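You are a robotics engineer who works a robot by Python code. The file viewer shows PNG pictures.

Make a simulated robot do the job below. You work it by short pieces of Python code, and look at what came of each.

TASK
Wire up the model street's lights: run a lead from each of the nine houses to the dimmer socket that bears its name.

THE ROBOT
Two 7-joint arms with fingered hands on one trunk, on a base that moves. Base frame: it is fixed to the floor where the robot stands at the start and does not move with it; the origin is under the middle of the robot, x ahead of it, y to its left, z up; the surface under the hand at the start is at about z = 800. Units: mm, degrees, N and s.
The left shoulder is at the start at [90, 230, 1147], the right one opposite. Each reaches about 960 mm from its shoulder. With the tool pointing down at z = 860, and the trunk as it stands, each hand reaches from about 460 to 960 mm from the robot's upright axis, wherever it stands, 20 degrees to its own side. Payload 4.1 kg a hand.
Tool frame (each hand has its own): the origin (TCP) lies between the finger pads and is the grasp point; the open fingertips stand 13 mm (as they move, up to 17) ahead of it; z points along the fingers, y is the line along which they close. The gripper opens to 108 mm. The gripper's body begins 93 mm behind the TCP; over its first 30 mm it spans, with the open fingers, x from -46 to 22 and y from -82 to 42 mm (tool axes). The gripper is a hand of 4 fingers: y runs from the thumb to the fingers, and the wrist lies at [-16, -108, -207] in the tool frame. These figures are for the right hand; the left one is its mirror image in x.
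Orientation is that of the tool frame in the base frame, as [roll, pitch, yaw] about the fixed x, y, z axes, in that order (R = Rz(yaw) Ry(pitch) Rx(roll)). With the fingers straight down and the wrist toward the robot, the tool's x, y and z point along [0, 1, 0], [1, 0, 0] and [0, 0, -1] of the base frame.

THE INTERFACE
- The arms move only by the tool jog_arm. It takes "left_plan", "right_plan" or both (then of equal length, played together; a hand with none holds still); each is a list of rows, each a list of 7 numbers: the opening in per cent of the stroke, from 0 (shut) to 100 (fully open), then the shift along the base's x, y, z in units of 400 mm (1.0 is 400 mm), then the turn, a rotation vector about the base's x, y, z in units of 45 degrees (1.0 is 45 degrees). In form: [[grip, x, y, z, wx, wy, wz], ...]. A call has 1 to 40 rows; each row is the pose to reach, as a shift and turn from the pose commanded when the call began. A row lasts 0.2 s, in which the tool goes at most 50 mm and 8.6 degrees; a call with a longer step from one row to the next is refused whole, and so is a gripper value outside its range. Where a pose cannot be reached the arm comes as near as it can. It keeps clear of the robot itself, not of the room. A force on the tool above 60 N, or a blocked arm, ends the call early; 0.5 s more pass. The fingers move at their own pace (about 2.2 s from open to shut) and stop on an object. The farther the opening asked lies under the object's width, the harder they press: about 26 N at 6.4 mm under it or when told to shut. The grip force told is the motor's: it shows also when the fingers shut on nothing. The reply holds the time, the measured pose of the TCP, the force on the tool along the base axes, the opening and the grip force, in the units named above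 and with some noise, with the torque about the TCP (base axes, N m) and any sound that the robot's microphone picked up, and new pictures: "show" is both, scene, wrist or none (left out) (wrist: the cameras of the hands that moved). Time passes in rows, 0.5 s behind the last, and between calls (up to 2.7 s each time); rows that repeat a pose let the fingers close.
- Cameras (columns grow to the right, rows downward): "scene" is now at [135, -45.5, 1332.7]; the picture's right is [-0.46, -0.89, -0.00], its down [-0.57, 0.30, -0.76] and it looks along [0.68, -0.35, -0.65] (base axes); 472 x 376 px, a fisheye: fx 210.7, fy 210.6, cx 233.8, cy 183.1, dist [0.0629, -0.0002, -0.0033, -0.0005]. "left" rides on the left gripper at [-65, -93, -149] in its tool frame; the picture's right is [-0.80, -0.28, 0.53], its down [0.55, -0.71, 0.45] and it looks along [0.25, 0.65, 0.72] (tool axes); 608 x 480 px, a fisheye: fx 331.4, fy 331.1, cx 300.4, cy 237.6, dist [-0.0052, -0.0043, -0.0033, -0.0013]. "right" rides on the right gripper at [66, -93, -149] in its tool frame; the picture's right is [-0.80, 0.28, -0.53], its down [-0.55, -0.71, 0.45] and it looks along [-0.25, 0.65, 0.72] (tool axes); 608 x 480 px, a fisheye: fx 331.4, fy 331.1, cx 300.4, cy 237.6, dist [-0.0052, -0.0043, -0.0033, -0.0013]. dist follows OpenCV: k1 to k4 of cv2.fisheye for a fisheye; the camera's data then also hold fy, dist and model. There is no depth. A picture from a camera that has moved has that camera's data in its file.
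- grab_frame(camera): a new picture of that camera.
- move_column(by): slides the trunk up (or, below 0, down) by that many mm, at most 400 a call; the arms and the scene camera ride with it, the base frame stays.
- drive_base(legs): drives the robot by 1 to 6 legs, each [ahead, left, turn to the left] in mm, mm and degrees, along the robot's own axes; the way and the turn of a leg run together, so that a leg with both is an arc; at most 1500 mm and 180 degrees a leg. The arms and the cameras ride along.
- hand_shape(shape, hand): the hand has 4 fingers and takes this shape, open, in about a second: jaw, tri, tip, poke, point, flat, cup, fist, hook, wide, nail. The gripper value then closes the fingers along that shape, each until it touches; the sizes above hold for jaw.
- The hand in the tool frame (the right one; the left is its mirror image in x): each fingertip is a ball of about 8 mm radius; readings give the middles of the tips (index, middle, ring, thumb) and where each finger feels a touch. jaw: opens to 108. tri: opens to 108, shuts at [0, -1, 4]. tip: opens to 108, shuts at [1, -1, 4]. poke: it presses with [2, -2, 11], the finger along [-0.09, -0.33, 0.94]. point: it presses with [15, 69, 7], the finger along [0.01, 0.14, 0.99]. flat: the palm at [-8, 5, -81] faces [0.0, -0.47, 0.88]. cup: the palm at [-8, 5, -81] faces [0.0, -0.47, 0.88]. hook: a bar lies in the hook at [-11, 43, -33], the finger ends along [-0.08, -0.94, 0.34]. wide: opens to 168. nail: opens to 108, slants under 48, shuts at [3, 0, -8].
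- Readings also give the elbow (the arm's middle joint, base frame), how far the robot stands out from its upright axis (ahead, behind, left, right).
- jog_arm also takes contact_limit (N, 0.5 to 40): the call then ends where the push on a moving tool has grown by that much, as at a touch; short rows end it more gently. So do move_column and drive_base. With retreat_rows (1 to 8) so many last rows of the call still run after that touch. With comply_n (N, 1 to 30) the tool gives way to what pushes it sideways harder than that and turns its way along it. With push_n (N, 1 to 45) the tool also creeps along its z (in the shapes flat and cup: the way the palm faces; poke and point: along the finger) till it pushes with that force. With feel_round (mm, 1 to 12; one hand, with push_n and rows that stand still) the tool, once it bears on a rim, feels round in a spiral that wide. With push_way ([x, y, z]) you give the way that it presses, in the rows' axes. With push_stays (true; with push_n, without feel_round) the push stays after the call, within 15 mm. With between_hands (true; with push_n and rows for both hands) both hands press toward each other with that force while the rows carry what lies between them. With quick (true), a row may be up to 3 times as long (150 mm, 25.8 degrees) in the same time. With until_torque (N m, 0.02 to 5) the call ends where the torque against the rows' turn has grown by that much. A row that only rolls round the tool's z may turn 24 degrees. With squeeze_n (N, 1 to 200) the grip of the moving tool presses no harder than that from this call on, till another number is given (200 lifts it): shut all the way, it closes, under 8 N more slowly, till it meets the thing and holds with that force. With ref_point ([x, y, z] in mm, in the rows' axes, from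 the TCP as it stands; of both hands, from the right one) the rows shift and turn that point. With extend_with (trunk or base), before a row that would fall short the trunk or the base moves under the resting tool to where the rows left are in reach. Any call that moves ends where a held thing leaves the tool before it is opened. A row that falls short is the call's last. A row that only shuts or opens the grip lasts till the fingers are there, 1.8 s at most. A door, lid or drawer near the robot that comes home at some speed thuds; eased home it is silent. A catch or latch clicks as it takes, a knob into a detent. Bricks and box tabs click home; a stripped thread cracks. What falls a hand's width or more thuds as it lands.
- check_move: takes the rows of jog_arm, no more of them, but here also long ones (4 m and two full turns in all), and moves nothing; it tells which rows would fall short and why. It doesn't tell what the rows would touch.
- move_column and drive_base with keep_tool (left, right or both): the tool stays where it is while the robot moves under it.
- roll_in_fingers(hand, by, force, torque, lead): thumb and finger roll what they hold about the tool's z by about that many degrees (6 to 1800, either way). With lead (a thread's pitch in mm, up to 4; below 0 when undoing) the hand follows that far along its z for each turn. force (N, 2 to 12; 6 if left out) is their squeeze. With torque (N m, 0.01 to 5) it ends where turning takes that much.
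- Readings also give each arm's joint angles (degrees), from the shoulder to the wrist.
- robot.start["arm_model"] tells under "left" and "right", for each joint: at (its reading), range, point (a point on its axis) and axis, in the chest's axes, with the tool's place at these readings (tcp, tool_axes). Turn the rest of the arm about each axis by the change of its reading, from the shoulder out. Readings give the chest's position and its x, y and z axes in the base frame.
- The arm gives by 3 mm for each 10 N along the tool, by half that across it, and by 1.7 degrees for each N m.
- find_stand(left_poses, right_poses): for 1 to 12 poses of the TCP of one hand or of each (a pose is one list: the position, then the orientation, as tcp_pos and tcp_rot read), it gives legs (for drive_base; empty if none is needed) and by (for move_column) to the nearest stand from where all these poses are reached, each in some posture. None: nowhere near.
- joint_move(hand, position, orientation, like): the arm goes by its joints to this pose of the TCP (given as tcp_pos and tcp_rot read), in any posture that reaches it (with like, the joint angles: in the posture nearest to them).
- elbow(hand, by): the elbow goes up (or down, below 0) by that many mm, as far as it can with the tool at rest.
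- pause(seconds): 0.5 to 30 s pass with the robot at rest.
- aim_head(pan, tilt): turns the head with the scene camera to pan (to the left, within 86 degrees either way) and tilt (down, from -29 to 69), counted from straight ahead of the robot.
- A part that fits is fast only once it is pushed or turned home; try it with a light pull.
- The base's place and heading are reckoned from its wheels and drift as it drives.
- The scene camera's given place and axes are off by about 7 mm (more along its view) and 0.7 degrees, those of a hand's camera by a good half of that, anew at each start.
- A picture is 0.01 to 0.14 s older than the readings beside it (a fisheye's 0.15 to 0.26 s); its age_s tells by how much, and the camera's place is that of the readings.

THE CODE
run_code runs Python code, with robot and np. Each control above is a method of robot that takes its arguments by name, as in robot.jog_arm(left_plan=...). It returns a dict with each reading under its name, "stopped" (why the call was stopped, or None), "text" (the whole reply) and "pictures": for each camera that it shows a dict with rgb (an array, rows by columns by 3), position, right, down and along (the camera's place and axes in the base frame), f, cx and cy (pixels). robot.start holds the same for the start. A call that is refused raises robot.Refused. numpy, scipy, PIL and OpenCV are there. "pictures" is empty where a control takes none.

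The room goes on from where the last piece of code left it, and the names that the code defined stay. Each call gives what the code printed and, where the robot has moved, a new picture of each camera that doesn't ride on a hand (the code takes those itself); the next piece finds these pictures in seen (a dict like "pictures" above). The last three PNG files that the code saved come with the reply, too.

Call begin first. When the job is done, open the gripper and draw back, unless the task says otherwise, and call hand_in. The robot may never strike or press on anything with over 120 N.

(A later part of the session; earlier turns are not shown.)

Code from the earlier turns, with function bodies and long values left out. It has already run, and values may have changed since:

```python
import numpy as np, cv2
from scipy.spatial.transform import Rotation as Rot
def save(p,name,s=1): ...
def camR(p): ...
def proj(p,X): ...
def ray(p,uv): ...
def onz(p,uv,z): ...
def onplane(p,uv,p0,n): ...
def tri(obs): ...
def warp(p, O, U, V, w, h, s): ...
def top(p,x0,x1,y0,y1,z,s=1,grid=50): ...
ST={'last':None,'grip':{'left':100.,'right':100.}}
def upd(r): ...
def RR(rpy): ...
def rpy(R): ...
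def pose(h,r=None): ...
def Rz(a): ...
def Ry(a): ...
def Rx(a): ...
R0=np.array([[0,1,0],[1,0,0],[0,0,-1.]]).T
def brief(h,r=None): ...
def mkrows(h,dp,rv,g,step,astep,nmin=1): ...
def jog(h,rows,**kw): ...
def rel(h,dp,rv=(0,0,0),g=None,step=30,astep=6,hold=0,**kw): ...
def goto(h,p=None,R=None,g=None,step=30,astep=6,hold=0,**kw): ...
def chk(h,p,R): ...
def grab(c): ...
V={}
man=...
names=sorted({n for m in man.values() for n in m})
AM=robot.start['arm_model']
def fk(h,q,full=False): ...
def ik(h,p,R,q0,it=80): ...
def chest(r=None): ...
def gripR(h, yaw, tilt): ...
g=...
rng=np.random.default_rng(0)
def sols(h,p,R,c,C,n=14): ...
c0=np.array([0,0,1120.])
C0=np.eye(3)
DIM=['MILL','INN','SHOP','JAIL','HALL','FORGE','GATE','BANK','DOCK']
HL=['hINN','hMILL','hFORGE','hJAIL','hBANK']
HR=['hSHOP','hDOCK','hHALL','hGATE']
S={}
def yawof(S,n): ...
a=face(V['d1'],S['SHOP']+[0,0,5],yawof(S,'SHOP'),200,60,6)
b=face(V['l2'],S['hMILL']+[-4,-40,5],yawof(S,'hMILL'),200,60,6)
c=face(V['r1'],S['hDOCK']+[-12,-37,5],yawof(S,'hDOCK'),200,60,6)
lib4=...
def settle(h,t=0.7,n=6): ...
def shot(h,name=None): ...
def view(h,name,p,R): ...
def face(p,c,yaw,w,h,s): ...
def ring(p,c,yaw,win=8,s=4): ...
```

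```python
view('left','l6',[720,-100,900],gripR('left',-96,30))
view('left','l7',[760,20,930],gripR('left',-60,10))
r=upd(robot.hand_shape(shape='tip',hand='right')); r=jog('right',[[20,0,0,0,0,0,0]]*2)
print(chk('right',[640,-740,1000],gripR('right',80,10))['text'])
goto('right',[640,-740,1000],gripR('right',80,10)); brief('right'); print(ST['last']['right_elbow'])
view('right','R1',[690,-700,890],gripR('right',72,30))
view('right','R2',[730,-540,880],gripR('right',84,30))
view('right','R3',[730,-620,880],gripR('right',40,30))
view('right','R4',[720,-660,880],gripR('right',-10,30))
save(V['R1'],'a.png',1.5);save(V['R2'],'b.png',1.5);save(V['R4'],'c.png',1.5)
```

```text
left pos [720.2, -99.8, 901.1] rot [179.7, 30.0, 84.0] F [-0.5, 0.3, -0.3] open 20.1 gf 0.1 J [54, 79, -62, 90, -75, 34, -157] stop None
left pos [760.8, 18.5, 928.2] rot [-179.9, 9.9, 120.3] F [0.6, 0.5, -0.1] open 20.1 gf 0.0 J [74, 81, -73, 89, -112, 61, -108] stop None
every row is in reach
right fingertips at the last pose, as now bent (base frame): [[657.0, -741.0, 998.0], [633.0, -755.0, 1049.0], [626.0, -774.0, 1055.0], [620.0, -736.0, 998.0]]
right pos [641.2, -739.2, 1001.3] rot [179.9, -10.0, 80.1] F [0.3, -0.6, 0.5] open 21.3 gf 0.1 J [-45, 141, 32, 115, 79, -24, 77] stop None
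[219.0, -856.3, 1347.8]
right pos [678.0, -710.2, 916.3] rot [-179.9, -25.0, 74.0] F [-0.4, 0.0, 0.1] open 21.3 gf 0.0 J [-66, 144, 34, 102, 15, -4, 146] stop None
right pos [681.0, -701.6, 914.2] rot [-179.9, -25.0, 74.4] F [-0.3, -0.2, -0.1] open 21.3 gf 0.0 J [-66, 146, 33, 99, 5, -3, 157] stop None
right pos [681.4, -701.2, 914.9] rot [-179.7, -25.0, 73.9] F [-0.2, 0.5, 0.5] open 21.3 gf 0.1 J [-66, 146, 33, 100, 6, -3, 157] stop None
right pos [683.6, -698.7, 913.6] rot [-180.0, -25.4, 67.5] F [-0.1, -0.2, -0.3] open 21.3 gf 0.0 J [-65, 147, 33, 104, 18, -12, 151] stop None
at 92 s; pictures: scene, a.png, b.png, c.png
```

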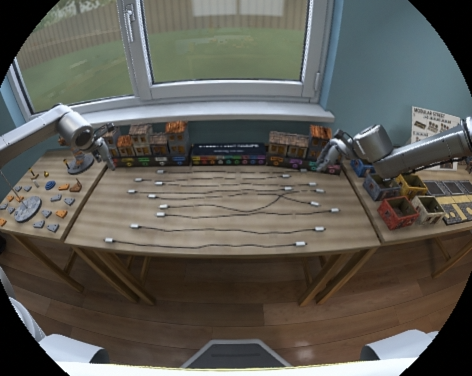

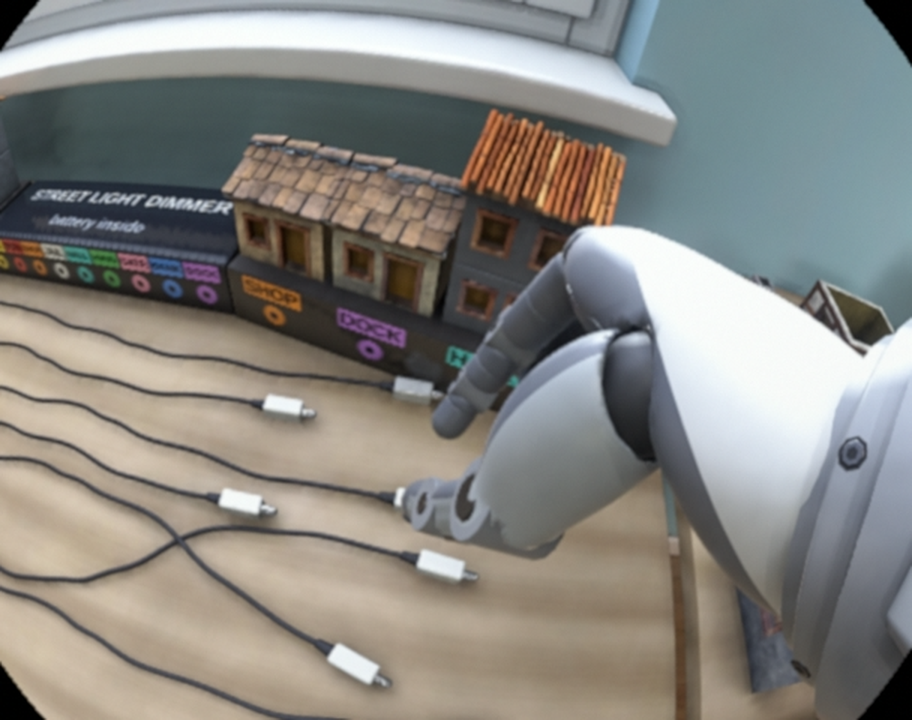

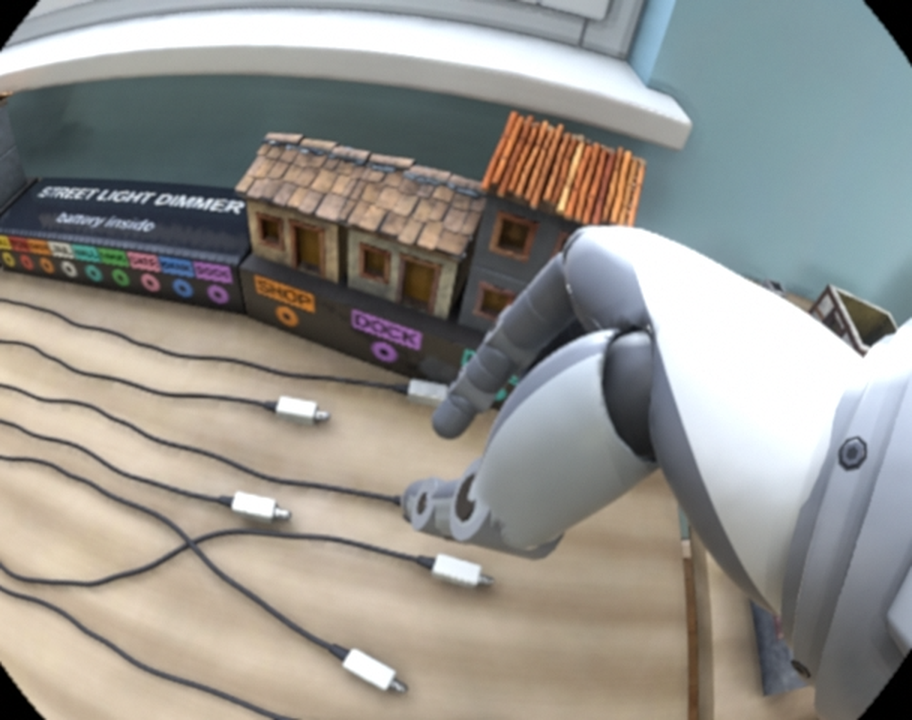

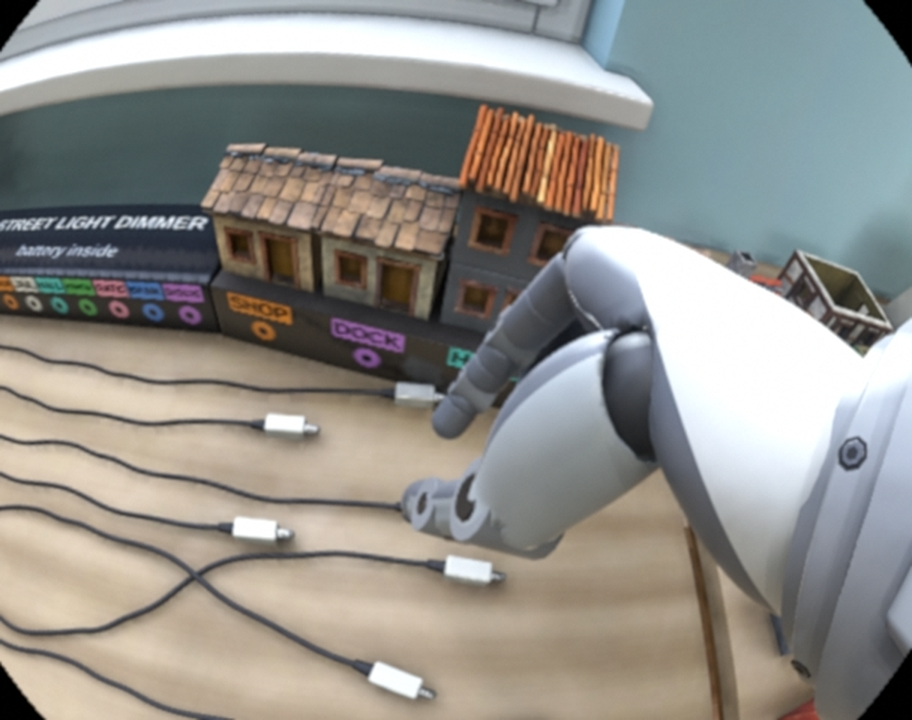

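```python
print(ST['last']['text'][:300])
class Short(Exception): pass
def goto(h,p=None,R=None,g=None,step=30,astep=6,hold=0,tol=12,**kw):
    p0,R0_=pose(h)
    dp=np.zeros(3) if p is None else np.asarray(p,float)-p0
    rv=np.zeros(3) if R is None else np.degrees(Rot.from_matrix(R@R0_.T).as_rotvec())
    r=rel(h,dp,rv,g,step,astep,hold,**kw)
    if r['stopped']:
        print('STOP:',r['stopped']); brief(h); raise Short(r['stopped'])
    p1,R1=pose(h); e=np.linalg.norm(p1-p0-dp); ea=0 if R is None else np.degrees(np.linalg.norm(Rot.from_matrix(R@R1.T).as_rotvec()))
    if e>tol or ea>4: brief(h); raise Short('short by %.1f mm %.1f deg'%(e,ea))
    return r
rel('right',[-60,-30,150]); brief('right')
c,C=chest()
tp,tR=np.array([600,-700,1080.]),gripR('right',60,15)
q,e,m,pts=ik('right',C.T@(tp-c),C.T@tR,[74,81,73,89,112,-61,108]); print(q.round(),e,m,C@pts[3]+c)
r=upd(robot.joint_move(hand='right',position=tp.tolist(),orientation=rpy(tR).tolist(),like=q.tolist())); brief('right'); print(r['right_elbow'])
```

```text
clock: 92.3
left_tcp_pos: [762.0, 20.6, 927.6]
left_tcp_rot: [-179.9, 10.0, 120.3]
left_wrist_force: [-1.3, -0.3, 0.0]
left_mean force: [-0.08, -0.02, 0.02]
left_ft_torque: [0.01, 0.0, 0.02]
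left_opening: 20.1
left_finger_force: 0.2
left_shape: tip
left_fingertips: [[0.7, 18.4, 5.0], [9.4, -3.9, -50
right pos [624.3, -727.0, 1064.1] rot [179.6, -25.4, 67.5] F [-0.4, 0.3, -1.1] open 21.3 gf 0.1 J [-24, 146, 8, 121, 72, -8, 107] stop None
[ 76.  88. -59. 132.  69. -77.  96.] 1.8753601416817984e-13 12.454185152638587 [ 223.58063537 -937.14176886 1220.92505381]
right pos [601.1, -701.0, 1079.8] rot [-179.9, -15.0, 60.1] F [0.3, 0.2, 0.3] open 21.3 gf 0.0 J [74, 87, -55, 132, 70, -79, 96] stop None
[226.9, -941.5, 1211.3]
at 98 s; pictures: scene
```

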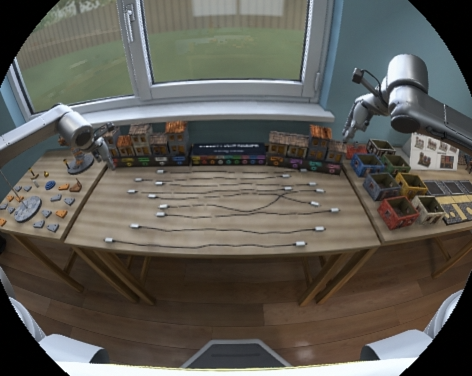

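```python
goto('right',[690,-660,940],gripR('right',65,25)); brief('right')
view('right','R2',[730,-540,880],gripR('right',84,30))
view('right','R3',[730,-620,880],gripR('right',40,30))
view('right','R4',[720,-660,880],gripR('right',-5,30))
view('right','R5',[680,-780,900],gripR('right',50,5))
view('right','R6',[740,-450,880],gripR('right',70,10))
view('right','R7',[760,-540,880],gripR('right',10,30))
save(V['R2'],'a.png',1.5);save(V['R4'],'b.png',1.5);save(V['R7'],'c.png',1.5)
```

```text
right pos [687.9, -658.4, 939.7] rot [179.9, -25.0, 65.0] F [0.3, 0.2, 0.7] open 21.3 gf 0.1 J [58, 73, -61, 120, 47, -60, 100] stop None
right pos [732.1, -539.7, 879.9] rot [-179.7, -29.9, 83.8] F [0.0, 0.7, -0.1] open 21.3 gf 0.1 J [60, 58, -66, 108, 49, -46, 85] stop None
right pos [731.3, -619.8, 879.6] rot [179.6, -30.2, 40.1] F [0.1, 0.2, 0.8] open 21.3 gf 0.1 J [54, 55, -61, 114, 26, -80, 126] stop None
right pos [718.7, -660.4, 880.6] rot [-179.9, -29.8, -5.0] F [0.6, -0.5, -1.1] open 21.3 gf 0.1 J [60, 45, -64, 106, 33, -116, 161] stop None
right pos [680.4, -781.4, 900.2] rot [-179.9, -5.3, 49.9] F [-0.5, -0.1, -0.2] open 21.3 gf 0.0 J [60, 73, -66, 112, 47, -77, 96] stop None
right pos [741.0, -449.6, 879.1] rot [179.9, -9.9, 70.1] F [-0.8, -1.1, -0.6] open 21.3 gf 0.0 J [71, 38, -72, 103, 40, -82, 100] stop None
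right pos [759.0, -538.8, 881.0] rot [-180.0, -29.6, 9.9] F [0.3, -0.2, -0.5] open 21.3 gf 0.0 J [63, 32, -64, 98, 26, -110, 150] stop None
at 119 s; pictures: scene, a.png, b.png, c.png
```

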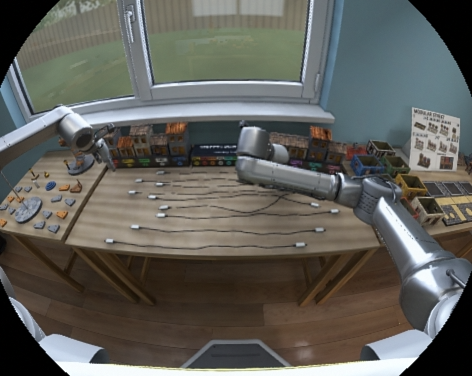

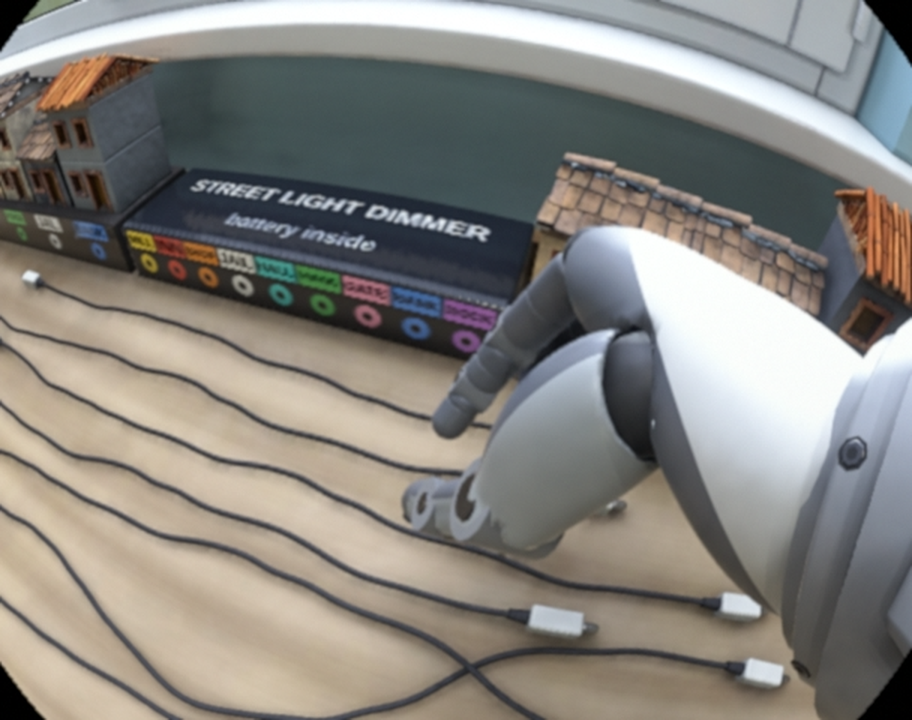

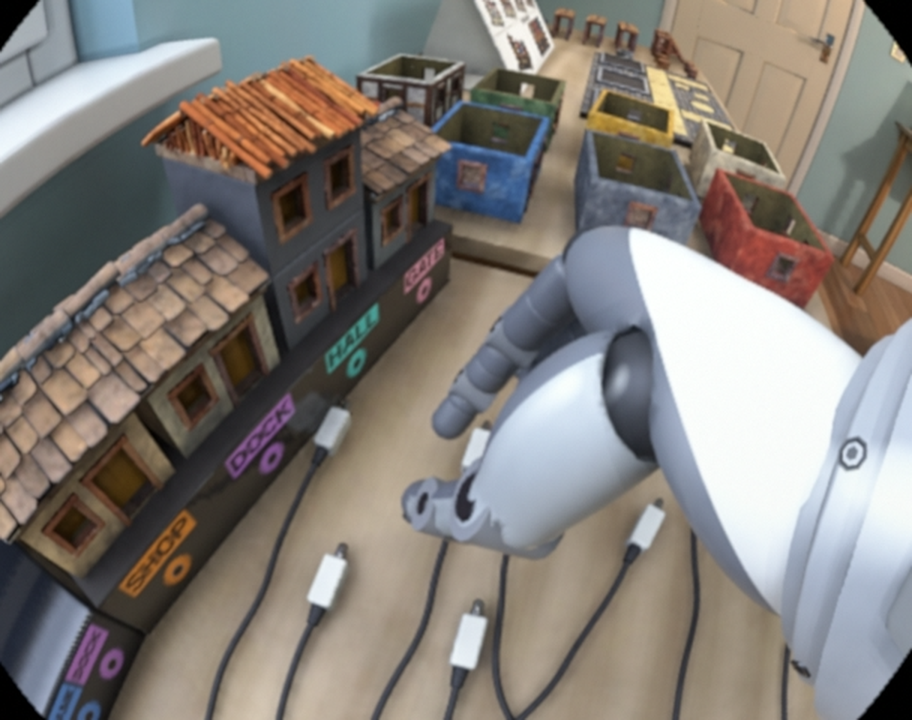

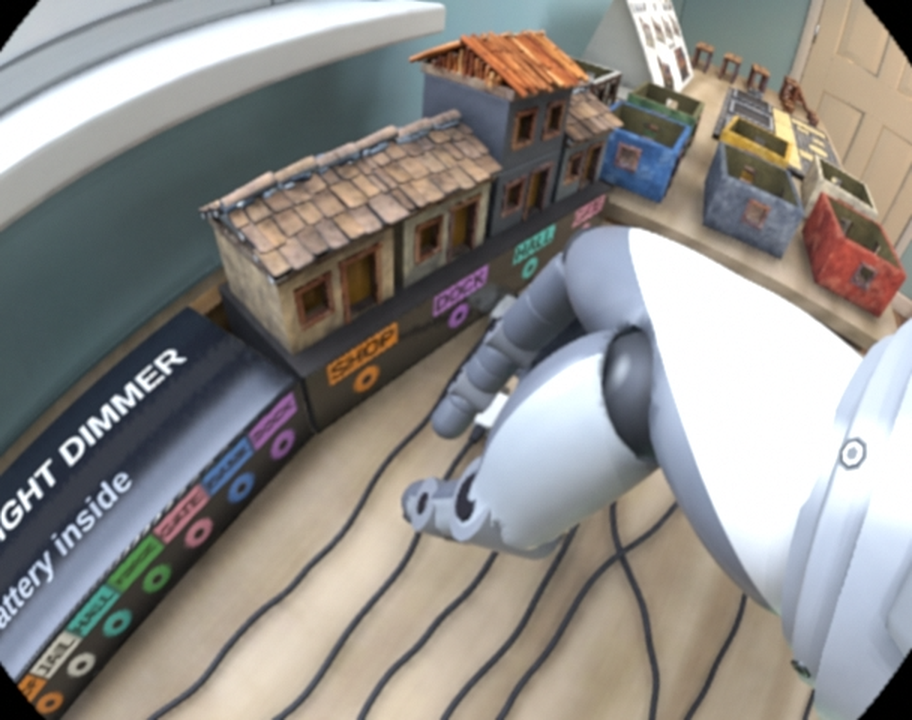

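```python
from scipy.optimize import least_squares
CAL={'left':np.zeros(6),'right':np.zeros(6)}
def cor(p,cal=None):
    if p.get('cor') or 'hand' not in p: return p
    cal=CAL[p['hand']] if cal is None else cal
    M=camR(p); q=dict(p); q['position']=np.asarray(p['position'])+M.T@cal[:3]
    M2=Rot.from_rotvec(np.radians(cal[3:])).as_matrix()@M
    q['right'],q['down'],q['along']=M2; q['cor']=True; return q
ALL=DIM+HL+HR
def collect(keys,S,thr=.88):
    O=[]
    for k in keys:
        p=cor(V[k])
        for n in ALL:
            uv=proj(p,S[n])
            if not(12<uv[0]<596 and 12<uv[1]<468) or np.linalg.norm(S[n]-p['position'])>450: continue
            X,uv,sc=ring(p,S[n],yawof(S,n),win=9)
            if sc>thr: O.append((k,n,uv,sc))
    return O
def ba(O,S):
    def unp(x): return {n:x[12+3*i:15+3*i] for i,n in enumerate(ALL)},{'left':x[:6],'right':x[6:12]}
    ks=sorted({o[0] for o in O})
    def f(x):
        S_,C_=unp(x); P={k:cor(V[k],C_[V[k]['hand']]) for k in ks}
        res=[proj(P[k],S_[n])-uv for k,n,uv,sc in O]
        return np.r_[np.concatenate(res),x[:12]*np.tile([.05]*3+[.3]*3,2),(x[12:]-x0[12:])*.003]
    x0=np.r_[CAL['left'],CAL['right'],np.concatenate([S[n] for n in ALL])]
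    s=least_squares(f,x0,loss='soft_l1',f_scale=.5); S_,C_=unp(s.x)
    e=s.fun[:2*len(O)].reshape(-1,2)
    for k in ks:
        m=[i for i,o in enumerate(O) if o[0]==k]; print(k,len(m),e[m].mean(0).round(2),e[m].std(0).round(2))
    return S_,C_
keys=[k for k in V if k not in('d1','d2')]+['d1','d2']
for it in range(2):
    O=collect(keys,S); S,CAL=ba(O,S); print(CAL)
for n in ALL: print(n,S[n].round(1),sum(o[1]==n for o in O))
print([yawof(S,n) for n in ['MILL','hINN','hSHOP']])
```

```text
R1 5 [ 0.31 -0.99] [0.2  0.06]
R2 8 [-0.21  0.36] [0.11 0.08]
R3 2 [0.03 0.54] [0.01 0.02]
R5 4 [-0.2  -0.37] [0.07 0.16]
R6 8 [0.13 0.04] [0.07 0.05]
d1 10 [0.27 0.15] [0.1  0.06]
d2 9 [-0.23 -0.56] [0.21 0.22]
d3 10 [0.06 0.56] [0.08 0.26]
l1 9 [-1.06 -0.77] [0.14 0.11]
l2 6 [0.71 0.16] [0.15 0.13]
l3 7 [ 0.33 -0.2 ] [0.22 0.15]
l4 5 [-0.29  0.18] [0.1  0.09]
l5 3 [0.6  0.03] [0.01 0.1 ]
l6 4 [-0.43 -0.22] [0.16 0.02]
l7 5 [-0.81  0.19] [0.48 0.2 ]
r1 4 [0.88 0.84] [0.17 0.61]
{'left': array([-3.17461564, -0.82056641,  4.8614369 , -0.03118027, -0.32097084,
        0.08332841]), 'right': array([ 1.51986603,  4.17265227, -1.08925281, -0.14771363, -0.35271742,
       -0.33930906])}
R1 5 [ 0.61 -1.14] [0.22 0.07]
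R2 8 [-0.01  0.49] [0.1  0.09]
R3 7 [-1.22  0.88] [0.18 0.24]
R4 4 [-0.15 -2.39] [0.23 0.2 ]
R5 3 [-0.32 -0.84] [0.02 0.36]
R6 8 [-0.16 -0.02] [0.09 0.04]
R7 10 [ 0.72 -0.01] [0.27 0.26]
d1 10 [0.01 0.24] [0.15 0.07]
d2 9 [-0.56 -0.6 ] [0.35 0.37]
d3 10 [0.3  0.22] [0.05 0.33]
l1 9 [-1.15 -0.42] [0.59 0.29]
l2 6 [0.95 0.39] [0.21 0.22]
l3 7 [ 0.36 -0.26] [0.2  0.13]
l4 5 [0.   0.06] [0.1  0.16]
l5 3 [1.17 0.09] [0.3  0.18]
l6 4 [-0.59 -0.43] [0.07 0.04]
l7 5 [-0.69  0.35] [0.4  0.18]
r1 4 [0.74 0.62] [0.39 0.43]
{'left': array([-3.63638357, -2.86606397,  5.81310119,  0.17651489, -0.31810046,
        0.14205329]), 'right': array([ 1.48670439,  2.78909833,  0.5196716 , -0.1976916 , -0.36728727,
       -0.26788258])}
MILL [ 877.6 -275.   817.7] 8
INN [ 873.9 -308.   818. ] 8
SHOP [ 870.  -340.8  818.3] 8
JAIL [ 866.5 -373.5  818.4] 7
HALL [ 863.2 -406.3  818.2] 8
FORGE [ 859.7 -439.   818.2] 8
GATE [ 856.2 -471.7  818.3] 8
BANK [ 852.7 -504.4  818.3] 7
DOCK [ 848.6 -536.9  818.5] 7
hINN [915.8 106.7 820.5] 2
hMILL [905.8  29.3 822.7] 4
hFORGE [899.  -47.  821.1] 6
hJAIL [ 892.  -124.4  819.7] 6
hBANK [ 885.5 -203.7  817.4] 8
hSHOP [ 833.1 -597.3  818.5] 8
hDOCK [ 809.2 -671.7  818. ] 7
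hHALL [ 785.6 -746.   817.7] 5
hGATE [ 760.1 -818.9  819.8] 2
[np.float64(-6.310071510463303), np.float64(-5.576853995034181), np.float64(-18.241363995187495)]
at 119 s; pictures: none, as the robot has not moved
```

```python
def model(g):
    S_={}
    for gi,(G,pitch) in enumerate([(DIM,g[10]),(HL,g[11]),(HR,g[11])]):
        x,y,a=g[3*gi:3*gi+3]
        for i,n in enumerate(G):
            S_[n]=np.array([x,y,g[9]])+Rz(a)@[0,-(i-(len(G)-1)/2)*pitch,0]
    return S_
def nudge(p,d):
    q=dict(p); M=camR(p); c=np.asarray(p['position']); piv=c+M.T@[0,0,0]
    Rr=Rot.from_rotvec(np.radians(d[3:])).as_matrix()
    q['position']=c+d[:3]; q['right'],q['down'],q['along']=M@Rr.T; return q
def ba2(O,g0):
    ks=sorted({o[0] for o in O})
    def f(x):
        S_=model(x[12:24]); C_={'left':x[:6],'right':x[6:12]}
        P={k:nudge(cor(V[k],C_[V[k]['hand']]),x[24+6*i:30+6*i]) for i,k in enumerate(ks)}
        res=[(proj(P[k],S_[n])-uv)/.15 for k,n,uv,sc in O]
        return np.r_[np.concatenate(res),x[:12]/np.tile([3.]*3+[.4]*3,2),x[24:]/np.tile([.6]*3+[.12]*3,len(ks))]
    x0=np.r_[CAL['left'],CAL['right'],g0,np.zeros(6*len(ks))]
    s=least_squares(f,x0,loss='soft_l1',f_scale=2); e=s.fun[:2*len(O)].reshape(-1,2)*.15
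    print('rms',e.std(0)); cov=np.linalg.inv(s.jac.T@s.jac); print('sd',np.sqrt(np.diag(cov))[:24].round(2))
    for i,k in enumerate(ks): print(k,s.x[24+6*i:30+6*i].round(2))
    return s.x[12:24],{'left':s.x[:6],'right':s.x[6:12]}
G0=np.r_[S['HALL'][:2],-6.3,S['hFORGE'][:2],-5.8,(S['hDOCK']+S['hHALL'])[:2]/2,-18,818.3,33,78]
G,CAL=ba2(O,G0); print(G.round(2),CAL); S=model(G)
p=cor(V['l6']); t,R=p['tcp']
im=warp(p,t+R@[-6,-90,-150],R[:,1],R[:,2],170,180,5).copy()
for y in range(-80,81,20): cv2.line(im,((y+90)*5,0),((y+90)*5,900),(0,255,255),1); cv2.putText(im,str(y),((y+90)*5,12),0,.5,(255,0,0),1)
for z in range(-140,21,20): cv2.line(im,(0,(z+150)*5),(850,(z+150)*5),(0,255,255),1); cv2.putText(im,str(z),(0,(z+150)*5),0,.5,(255,0,0),1)
save(im,'a.png')
```

```text
rms [0.03777631 0.03335209]
sd [0.57 0.64 0.89 0.1  0.07 0.07 0.69 0.78 0.84 0.11 0.09 0.08 0.53 0.47
 0.06 0.63 0.52 0.08 0.62 0.59 0.08 0.99 0.04 0.1 ]
R1 [ 0.44 -0.46  0.41 -0.09 -0.16 -0.02]
R2 [-0.38  0.02 -0.12  0.01  0.08  0.04]
R3 [-0.25  0.72 -0.33  0.12  0.08  0.06]
R4 [ 0.25 -1.08 -0.13 -0.14 -0.03 -0.06]
R5 [ 0.57  0.01 -0.04  0.05 -0.1  -0.05]
R6 [-0.71  0.3   0.3   0.02  0.06  0.08]
R7 [-0.61 -0.05 -0.25  0.02  0.13 -0.06]
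d1 [ 0.31  0.41 -0.03 -0.01 -0.02  0.01]
d2 [ 0.46  0.17  0.63  0.02 -0.18 -0.02]
d3 [-0.09  0.25  0.12  0.01 -0.    0.02]
l1 [ 0.67 -0.05 -0.03 -0.02 -0.08  0.09]
l2 [-0.81 -0.27  0.02 -0.04  0.1  -0.06]
l3 [-0.5  -0.22  0.48 -0.05 -0.   -0.02]
l4 [-0.02 -0.11 -0.11 -0.03  0.02  0.06]
l5 [ 0.45 -0.07 -0.26 -0.01 -0.04 -0.1 ]
l6 [ 0.21 -0.01 -0.    0.1  -0.05 -0.03]
l7 [ 0.33  0.24 -0.96 -0.01  0.05  0.04]
r1 [-0.47  0.03  0.2  -0.01  0.03 -0.02]
[ 862.52 -404.93   -5.94  899.55  -47.06   -5.9   797.44 -708.06  -17.81
  818.12   33.01   77.99] {'left': array([-1.86728334,  1.76496194,  5.90353025, -0.39448765,  0.02166852,
        0.39335245]), 'right': array([ 1.85959372,  1.64114428, -0.24640232, -0.02070258, -0.19369271,
       -0.13257234])}
at 119 s; pictures: a.png
```

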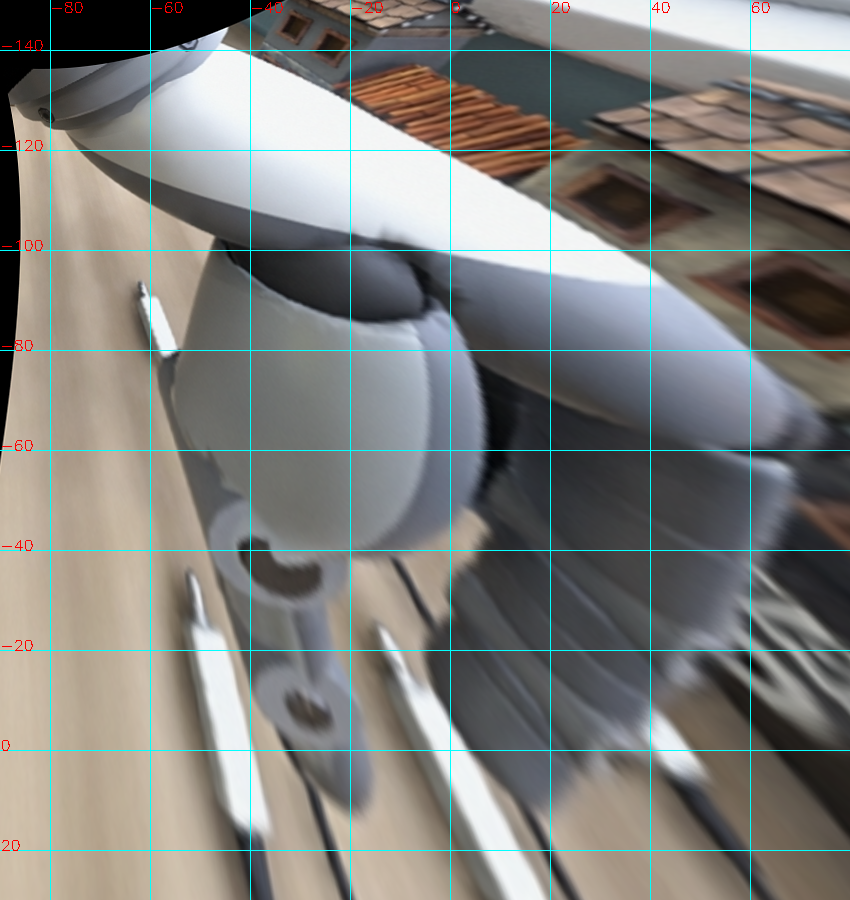

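```python
lib5=r'''
def rob(p,r=None):
    x,y,a=(r or ST['last'])['robot x, y, heading']; return Rz(a)@np.asarray(p,float)+[x,y,0]
def head(): return ST['last']['robot x, y, heading'][2]
S0={n:v.copy() for n,v in S.items()}
MAP=np.zeros(4)
def setmap(m):
    global MAP,S
    MAP=np.array(m,float); c=S0['HALL']
    S={n:Rz(MAP[3])@(v-c)+c+MAP[:3] for n,v in S0.items()}
def TZ(): return S['HALL'][2]-18
def TW(p): return Rz(yawof(S,'HALL'))@np.asarray(p,float)+[S['HALL'][0],S['HALL'][1],TZ()]
def WT(p): return Rz(-yawof(S,'HALL'))@(np.asarray(p,float)-[S['HALL'][0],S['HALL'][1],TZ()])
DONE=set()
def rings(p,win=9,thr=.88,dmax=450):
    p=cor(p);O=[]
    for n in ALL:
        if n in DONE: continue
        uv=proj(p,S[n])
        if not(12<uv[0]<596 and 12<uv[1]<468) or np.linalg.norm(S[n]-p['position'])>dmax: continue
        X,uv,sc=ring(p,S[n],yawof(S,n),win=win)
        if sc>thr: O.append((p,n,uv,sc))
    return O
def localize(ps,win=9,sd=(10,10,1.,1.),thr=.88,apply=True):
    O=[o for p in ps for o in rings(p,win,thr)]
    if not O: print('no rings'); return None
    c=S0['HALL']; m0=MAP.copy()
    def f(m):
        return np.r_[np.concatenate([(proj(p,Rz(m[3])@(S0[n]-c)+c+m[:3])-uv)/.25 for p,n,uv,sc in O]),(m-m0)/np.array(sd)]
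    s=least_squares(f,m0,loss='soft_l1'); print('loc',[o[1] for o in O],s.x.round(2),'rms px %.2f'%(s.fun[:-4].std()*.25))
    if apply: setmap(s.x)
    return s.x
def drive_to(tx,ty,dyaw=0):
    x,y,a=ST['last']['robot x, y, heading']; w=TW([tx,ty,0]); d=Rz(-a)@(w-[x,y,w[2]]); t=yawof(S,'HALL')+dyaw-a
    legs=[[float(d[0]),float(d[1]),0.]]+([[0,0,float(t)]] if abs(t)>1 else [])
    r=upd(robot.drive_base(legs=legs)); print('drive',np.round(legs,1).tolist(),r['robot x, y, heading'],r['stopped']); return r
'''
open('lib5.py','w').write(lib5); exec(lib5)
goto('right',[700,-620,980],gripR('right',50,15))
goto('right',rob([520,-430,1100]),gripR('right',head()+65,10)); brief('right'); print(ST['last']['right_elbow'])
goto('left',[700,-100,950],gripR('left',-80,20)); brief('left')
drive_to(-800,-260)
print(ST['last']['stands out'])
view('left','s1',TW([-130,60,80]),gripR('left',-96,30))
localize([V['s1']],win=14)
save(V['s1'],'a.png',1.5)
```

```text
right pos [510.7, -814.9, 1103.0] rot [179.9, -9.7, 59.3] F [0.0, -0.1, 0.4] open 21.3 gf 0.1 J [54, 110, -37, 134, 82, -69, 80] stop None
[80.1, -948.1, 1261.3]
left pos [699.7, -100.7, 949.6] rot [-179.7, 19.9, 100.0] F [0.3, -0.2, -0.6] open 20.1 gf 0.0 J [72, 84, -70, 104, -106, 49, -112] stop None
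drive [[28.3, -236.6, 0.0]] [43.0, -578.5, -5.2] None
[685.0, 289.0, 650.0, 681.0]
left pos [739.9, -331.0, 878.7] rot [-180.0, 30.3, 83.9] F [0.4, 0.7, 0.4] open 20.1 gf 0.0 J [54, 77, -65, 86, -71, 31, -163] stop None
loc ['JAIL', 'HALL', 'FORGE', 'GATE', 'BANK', 'DOCK', 'hSHOP'] [-2.07  1.33  0.42  0.32] rms px 0.04
at 130 s; pictures: scene, a.png
```

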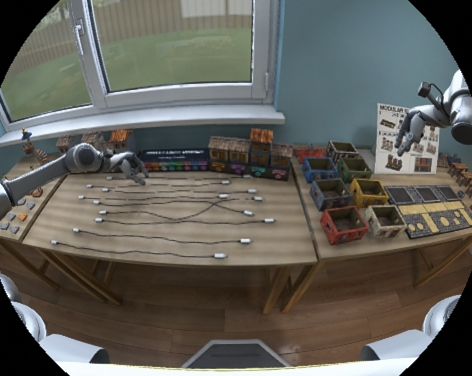

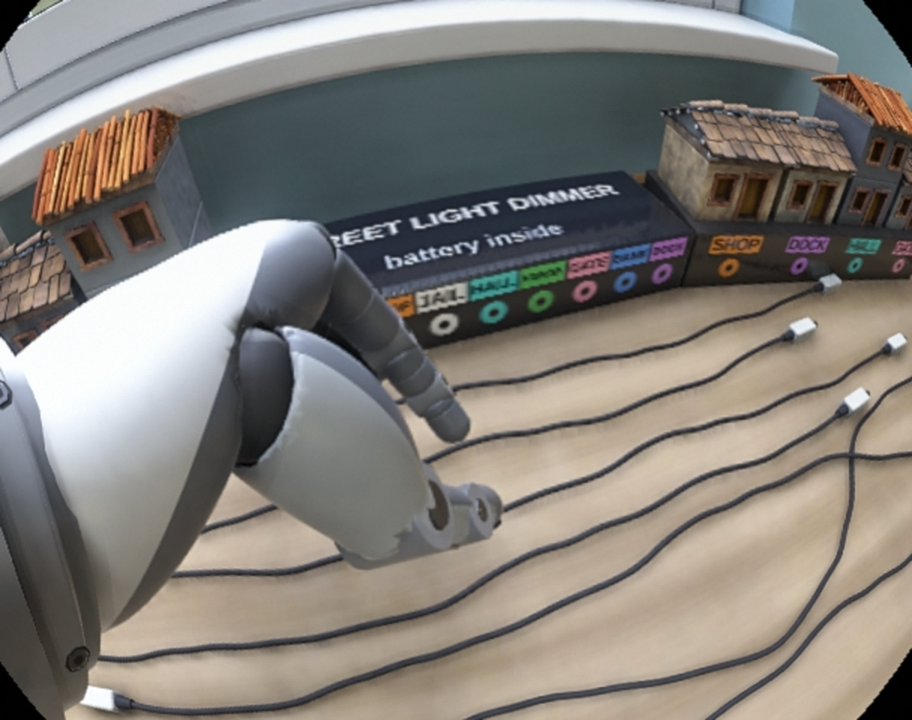

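```python
lib6=r'''
PL=dict(L=26.,W=12.,H=12.,pin=9.5,r=2.75,b=1.5)
def boxpts(L,W,H,b):
    P=[]
    for su in(-1,1):
        for sv in(-1,1):
            for sw in(-1,1):
                c=np.array([su*(L/2-b),sv*(W/2-b),sw*(H/2-b)])
                for d in [(1,0,0),(0,1,0),(0,0,1),(.7,.7,0),(0,.7,.7),(.7,0,.7),(.58,.58,.58)]:
                    P.append(c+b*np.array(d)*[su,sv,sw])
    return np.array(P)
def cylpts(u0,u1,r0,r1,n=12):
    a=np.arange(n)*2*np.pi/n
    return np.r_[np.c_[np.full(n,u0),r0*np.cos(a),r0*np.sin(a)],np.c_[np.full(n,u1),r1*np.cos(a),r1*np.sin(a)]]
def hull(uv): return cv2.convexHull(uv.astype(np.float32))[:,0]
def sdf(poly,xy):
    a=poly;b=np.roll(poly,-1,0);e=b-a;l=np.linalg.norm(e,axis=1);k=l>1e-4;a=a[k];e=e[k]/l[k,None]
    n=np.c_[e[:,1],-e[:,0]]
    if ((poly.mean(0)-a)*n).sum()>0: n=-n
    return (xy@n.T-(a*n).sum(1)).max(1)
def white(rgb):
    f=rgb.astype(np.float32); R_,G_,B_=f[...,0],f[...,1],f[...,2]
    return (B_-R_)/(B_+R_+1),f.mean(2)
def plugR(yaw,pitch=0,roll=0): return Rz(yaw)@Ry(-pitch)@Rx(roll)
def parts(c,R,d=None):
    d=d or PL
    body=boxpts(d['L'],d['W'],d['H'],d['b'])
    pin=np.r_[cylpts(d['L']/2,d['L']/2+d['pin']-1.2,d['r'],d['r']),cylpts(d['L']/2+d['pin'],d['L']/2+d['pin'],d['r']-1,d['r']-1)]
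    rel_=cylpts(-d['L']/2,-d['L']/2-11,3.8,2.6)
    return [x@R.T+c for x in(body,pin,rel_)]
def overlay(p,plugs,center,half=40,s=6,pts=(),polys=()):
    p=cor(p); uv=proj(p,center); x0,y0=int(uv[0]-half),int(uv[1]-half)
    M=np.array([[s,0,-(x0-.5)*s-.5],[0,s,-(y0-.5)*s-.5]],float)
    im=cv2.warpAffine(p['rgb'],M,(2*half*s,2*half*s),flags=cv2.INTER_CUBIC)
    T=lambda q:(q*s+M[:,2])
    for c,R in plugs:
        for P,col in zip(parts(c,R),[(255,0,0),(0,255,0),(0,120,255)]):
            cv2.polylines(im,[np.round(T(hull(proj(p,P)))*16).astype(np.int32)],True,col,1,cv2.LINE_AA,4)
    for P in polys: cv2.polylines(im,[np.round(T(proj(p,P))*16).astype(np.int32)],True,(255,255,0),1,cv2.LINE_AA,4)
    for X in pts:
        q=T(proj(p,X)); cv2.drawMarker(im,(int(round(q[0])),int(round(q[1]))),(255,0,255),cv2.MARKER_CROSS,12,1)
    return im
'''
open('lib6.py','w').write(lib6); exec(lib6)
view('left','p2',[755,-590,850],gripR('left',-93,30))
p=cor(V['p2']); save(p,'a.png',1.5)
a,b=white(p['rgb']); uv=proj(p,[760,-628,TZ()+6]).astype(int)
cr=lambda im:cv2.resize(im[uv[1]-40:uv[1]+40,uv[0]-40:uv[0]+40],None,fx=6,fy=6,interpolation=cv2.INTER_CUBIC)
g=cr(np.clip((a+.2)*800,0,255).astype(np.uint8))
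save(np.hstack([overlay(p,[],[760,-628,TZ()+6]),np.dstack([g]*3),cv2.resize(top(p,730,790,-660,-600,TZ()+12,8,10),(480,480))]),'b.png')
localize([p],apply=False)
```

```text
left pos [756.7, -590.9, 852.8] rot [-180.0, 29.9, 87.1] F [-0.9, 0.2, -0.5] open 20.1 gf 0.1 J [73, 50, -75, 86, -117, 38, -104] stop None
loc ['hDOCK', 'hHALL', 'hGATE'] [-1.35 -0.18 -0.52  0.25] rms px 0.04
at 134 s; pictures: scene, a.png, b.png
```

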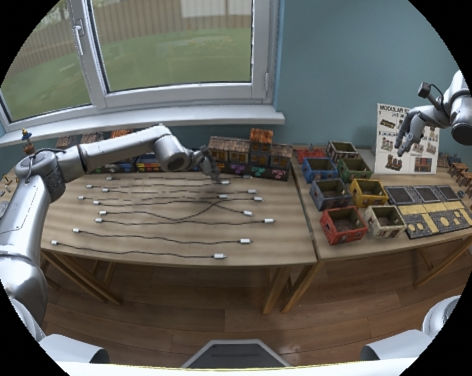

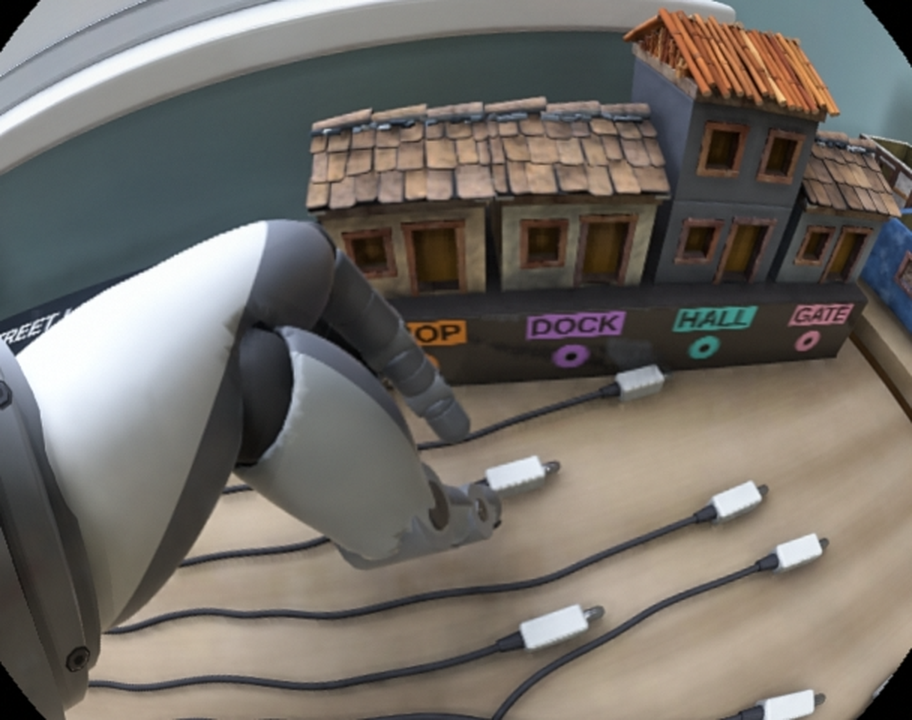

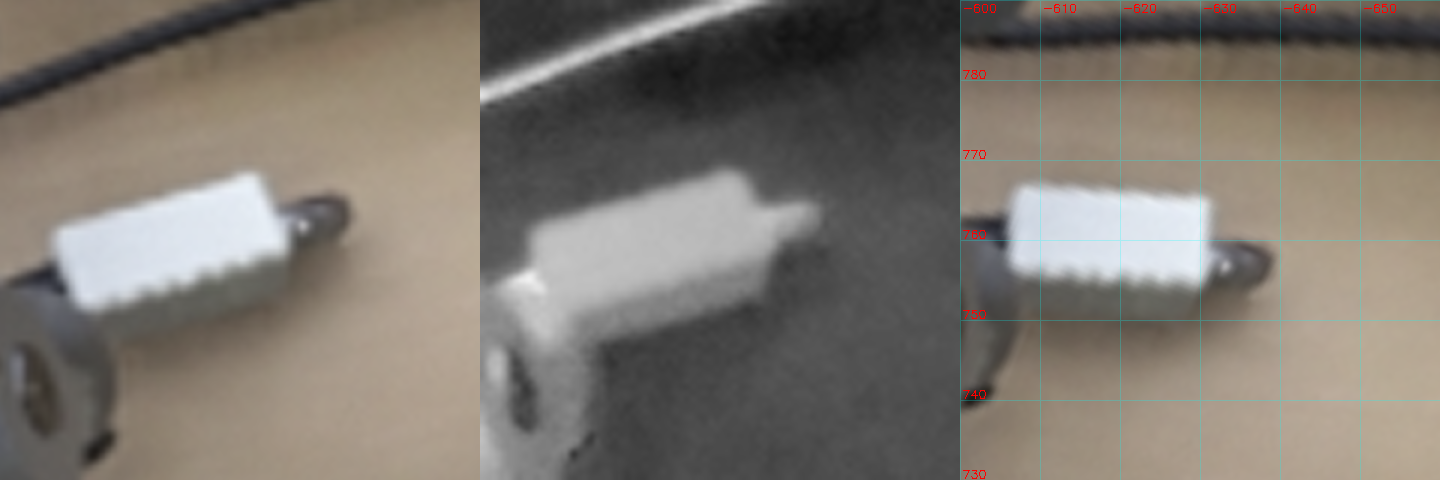

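```python
lib7=r'''
def topface(c,R,L,W,H):
    return np.array([[L/2,W/2,H/2],[L/2,-W/2,H/2],[-L/2,-W/2,H/2],[-L/2,W/2,H/2]])@R.T+c
def facedata(p,poly,band=5):
    lo=np.floor(poly.min(0)-band).astype(int);hi=np.ceil(poly.max(0)+band).astype(int)
    lo=np.maximum(lo,0);hi=np.minimum(hi,[p['rgb'].shape[1]-1,p['rgb'].shape[0]-1])
    xx,yy=np.meshgrid(np.arange(lo[0],hi[0]+1),np.arange(lo[1],hi[1]+1)); xy=np.c_[xx.ravel(),yy.ravel()].astype(float)
    d=sdf(poly,xy); k=d<band; xy=xy[k];d=d[k]; B=p['rgb'][xy[:,1].astype(int),xy[:,0].astype(int),2].astype(float)
    fg=np.percentile(B[d<-1],75); bg=np.percentile(B[d>1.5],60)
    return xy,np.clip((B-bg)/max(fg-bg,20),0,1)
def fitplug(p,x,y,yaw,search=10,asearch=20,verbose=True):
    # plug lying on the table, yaw = heading of the pin
    p=cor(p); H=PL['H']; z=TZ()+H/2; s=2
    best=(-2,)
    for a in np.arange(yaw-asearch,yaw+asearch+1,5):
        U=Rz(a)@[1,0,0];Vv=Rz(a)@[0,-1,0]; w=2*(search+17);h=2*(search+10)
        O_=np.array([x,y,z+H/2])-U*w/2-Vv*h/2
        im=warp(p,O_,U,Vv,w,h,s)[...,2].astype(np.float32)
        T=np.zeros((20*s+1,34*s+1),np.float32); T[int(4.5*s):int(15.5*s)+1,4*s:30*s+1]=1
        res=cv2.matchTemplate(im,T,cv2.TM_CCOEFF_NORMED); j,i=np.unravel_index(res.argmax(),res.shape)
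        if res[j,i]>best[0]: best=(res[j,i],O_+U*(i/s+17)+Vv*(j/s+10),a)
    v=np.array([best[1][0],best[1][1],best[2]],float)
    P=lambda v:proj(p,topface(np.array([v[0],v[1],z]),Rz(v[2]),PL['Lt'],PL['Wt'],H))
    for it in range(2):
        xy,m=facedata(p,P(v))
        s_=least_squares(lambda v:1/(1+np.exp(np.clip(sdf(P(v),xy)/.45,-30,30)))-m,v,diff_step=None,x_scale=[1,1,3],loss='soft_l1',f_scale=.3); v=s_.x
    if verbose: print('plug',v.round(1),'ncc %.2f rms %.3f'%(best[0],s_.fun.std()))
    return np.array([v[0],v[1],z]),v[2],best[0]
'''
open('lib7.py','w').write(lib7); exec(lib7); PL['Lt']=25.5;PL['Wt']=11
m_now=MAP.copy(); setmap(np.zeros(4))
for guess,ks in [((845,-125,84),['l1','l2','l3','l4','l5','l6']),((695,-608,-96),['r1','R1','R2','R4']),((762,-628,-96),['r1','R1','R4','d2'])]:
    PP=[];D=[]
    for k in ks:
        p=cor(V[k]); m=localize([p],apply=False); p=nudge(p,np.zeros(6))
        # move the camera by the inverse of the map shift
        Rm=Rz(-m[3]); p['position']=Rm@(p['position']-m[:3]-S0['HALL'])+S0['HALL']; p['right'],p['down'],p['along']=camR(p)@Rm.T
        c,a,sc=fitplug(p,*guess)
        if sc>.75: PP.append(p); D.append(facedata(p,proj(p,topface(c,Rz(a),25.5,11,12)))); cc,aa=c,a
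    f=lambda v:np.concatenate([1/(1+np.exp(np.clip(sdf(proj(p,topface(v[:3],Rz(v[3]),v[4],v[5],0)),xy)/.45,-30,30)))-m for p,(xy,m) in zip(PP,D)])
    s=least_squares(f,np.r_[cc[:2],812,aa,25.5,11]); print('==>',s.x.round(2),TZ())
setmap(m_now)
```

```text
loc ['MILL', 'INN', 'SHOP', 'JAIL', 'HALL', 'FORGE', 'hFORGE', 'hJAIL', 'hBANK'] [-1.49 -0.11 -0.29 -0.1 ] rms px 0.04
plug [ 846.2 -122.4   84.2] ncc 0.90 rms 0.127
loc ['MILL', 'INN', 'hMILL', 'hFORGE', 'hJAIL', 'hBANK'] [1.5  0.57 0.09 0.01] rms px 0.02
plug [ 846.2 -121.    85.1] ncc 0.90 rms 0.131
loc ['MILL', 'INN', 'SHOP', 'JAIL', 'hFORGE', 'hJAIL', 'hBANK'] [ 0.51  0.46 -0.76 -0.05] rms px 0.05
plug [ 846.  -121.6   84.7] ncc 0.89 rms 0.137
loc ['hINN', 'hMILL', 'hFORGE', 'hJAIL', 'hBANK'] [-0.46  0.09  0.21 -0.09] rms px 0.02
plug [ 846.5 -122.1   84.4] ncc 0.90 rms 0.130
loc ['hMILL', 'hFORGE', 'hJAIL'] [-0.04  0.23  0.21  0.12] rms px 0.02
plug [ 847.2 -122.4   84.4] ncc 0.91 rms 0.115
loc ['MILL', 'INN', 'SHOP', 'hBANK'] [-0.16 -0.13  0.44  0.2 ] rms px 0.05
plug [ 845.8 -134.7   97.6] ncc 0.45 rms 0.378
==> [ 847.96 -122.5   809.65   84.53   25.58   11.37] 800.1199431663008
loc ['hSHOP', 'hDOCK', 'hHALL', 'hGATE'] [ 0.75  0.06 -0.16 -0.01] rms px 0.01
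plug [ 690.8 -605.8  -93.3] ncc 0.87 rms 0.109
loc ['GATE', 'BANK', 'DOCK', 'hSHOP', 'hDOCK'] [-1.3   0.85 -0.59 -0.06] rms px 0.03
plug [ 691.3 -606.5  -93.1] ncc 0.84 rms 0.112
loc ['MILL', 'INN', 'SHOP', 'JAIL', 'HALL', 'FORGE', 'GATE', 'BANK'] [ 0.87 -0.17  0.32 -0.03] rms px 0.02
plug [ 691.1 -605.5  -93.6] ncc 0.89 rms 0.070
loc ['DOCK', 'hSHOP', 'hDOCK', 'hHALL'] [-0.24  1.78 -0.1  -0.01] rms px 0.05
plug [ 692.1 -605.3  -93.3] ncc 0.89 rms 0.078
==> [ 691.92 -605.74  809.95  -93.4    24.93   11.07] 800.1199431663008
loc ['hSHOP', 'hDOCK', 'hHALL', 'hGATE'] [ 0.75  0.06 -0.16 -0.01] rms px 0.01
plug [ 760.7 -618.5  -93.1] ncc 0.88 rms 0.113
loc ['GATE', 'BANK', 'DOCK', 'hSHOP', 'hDOCK'] [-1.3   0.85 -0.59 -0.06] rms px 0.03
plug [ 761.3 -619.3  -93.8] ncc 0.86 rms 0.103
loc ['DOCK', 'hSHOP', 'hDOCK', 'hHALL'] [-0.24  1.78 -0.1  -0.01] rms px 0.05
plug [ 762.  -618.3  -93.9] ncc 0.91 rms 0.066
loc ['HALL', 'FORGE', 'GATE', 'BANK', 'DOCK', 'hBANK', 'hSHOP', 'hDOCK', 'hHALL'] [-1.18 -0.19 -1.16  0.05] rms px 0.06
plug [ 761.4 -616.8  -93.9] ncc 0.88 rms 0.053
==> [ 762.52 -618.7   810.06  -93.74   25.19   11.08] 800.1199431663008
at 134 s; pictures: none, as the robot has not moved
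```

```python
PL.update(L=25.3,W=11.,H=10.3,Lt=25.2,Wt=11.1,b=1.)
lib8=r'''
TIP=np.array([0,0,3.8])
def fine(h,p,R,tol=.35,n=4,g=None):
    for i in range(n):
        settle(h,.5); t,Rt=pose(h); e=np.asarray(p)-t; rv=np.degrees(Rot.from_matrix(R@Rt.T).as_rotvec())
        if np.linalg.norm(e)<tol and np.linalg.norm(rv)<.4: break
        if np.linalg.norm(e)>15: raise Short('fine %s'%e)
        r=rel(h,e,rv,g,step=1.5,astep=1)
        if r['stopped']: raise Short(r['stopped'])
    else: settle(h,.5)
    return np.asarray(p)-pose(h)[0]
def force(h,t=.6):
    r=upd(robot.pause(seconds=t)); return np.array(r[h+'_mean force'])
def tips(h,r=None): return np.array((r or ST['last'])[h+'_fingertips'])[[0,3]]
def tipsW(h):
    t,R=pose(h); return tips(h)@R.T+t
'''
open('lib8.py','w').write(lib8); exec(lib8)
p=V['p2']; localize([p])
c,yaw,sc=fitplug(p,760,-618,-93)
Rg=gripR('left',yaw,30); ax=Rz(yaw)@[1,0,0]
tgt=c-1.5*ax; tgt[2]=TZ()+8; tcp=tgt-Rg@TIP
goto('left',tcp+[0,0,12],Rg,step=10); print(fine('left',tcp+[0,0,12],Rg))
p1=shot('left'); 
r=rel('left',[0,0,-8],step=2,contact_limit=3); print(r['stopped'])
r=rel('left',[0,0,-7],step=.7,contact_limit=2.5); print(r['stopped'])
print(force('left'),tipsW('left'),TZ(),tgt); brief('left')
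p2=shot('left')
save(np.hstack([overlay(q,[(c,plugR(yaw))],c,50,6,pts=[q['tcp'][1]@x+q['tcp'][0] for x in tips('left')]) for q in(p1,p2)]),'a.png')
print(ST['last']['text'][:600])
```

```text
loc ['hDOCK', 'hHALL', 'hGATE'] [-1.35 -0.18 -0.52  0.25] rms px 0.04
plug [ 762.1 -619.6  -93.7] ncc 0.91 rms 0.074
[-0.32002264  0.33535441 -0.40579499]
None
stopped in row 6 (left hand): the force on the tool changed by as much as was asked; the commanded pose now lies on the row's line, as far along as the tool got
[-0.27  0.17  0.6 ] [[ 780.35454366 -619.89435209  809.29059429]
 [ 742.33630225 -615.8335072   810.3359934 ]] 799.6033084785819 [ 762.15720769 -618.06067503  807.60330848]
left pos [762.1, -616.8, 813.9] rot [179.7, 29.6, 86.0] F [0.3, -0.1, 0.4] open 20.1 gf 0.0 J [71, 44, -76, 81, -120, 36, -104] stop None
clock: 146.2
left_tcp_pos: [762.1, -616.9, 813.9]
left_tcp_rot: [179.7, 29.7, 86.0]
left_wrist_force: [-0.4, -0.3, 0.6]
left_mean force: [-0.14, 0.16, -0.1]
left_ft_torque: [-0.04, 0.01, 0.03]
left_opening: 20.1
left_finger_force: 0.0
left_shape: tip
left_fingertips: [[0.7, 18.4, 5.0], [9.4, -3.9, -50.7], [27.6, -7.1, -60.2], [1.4, -19.8, 3.2]]
left_joint angles: [71.2, 44.3, -76.0, 81.1, -120.1, 36.4, -104.2]
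left_elbow: [505.0, -213.4, 1079.3]
right_tcp_pos: [518.7, -1050.3, 1102.1]
right_tcp_rot: [-179.9, -9.7, 59.4]
right_wrist_force: [0.7, 0.4, -0.1]
right_mean force: [-0.11, 0.33, -0.15]
at 146 s; pictures: scene, a.png
```

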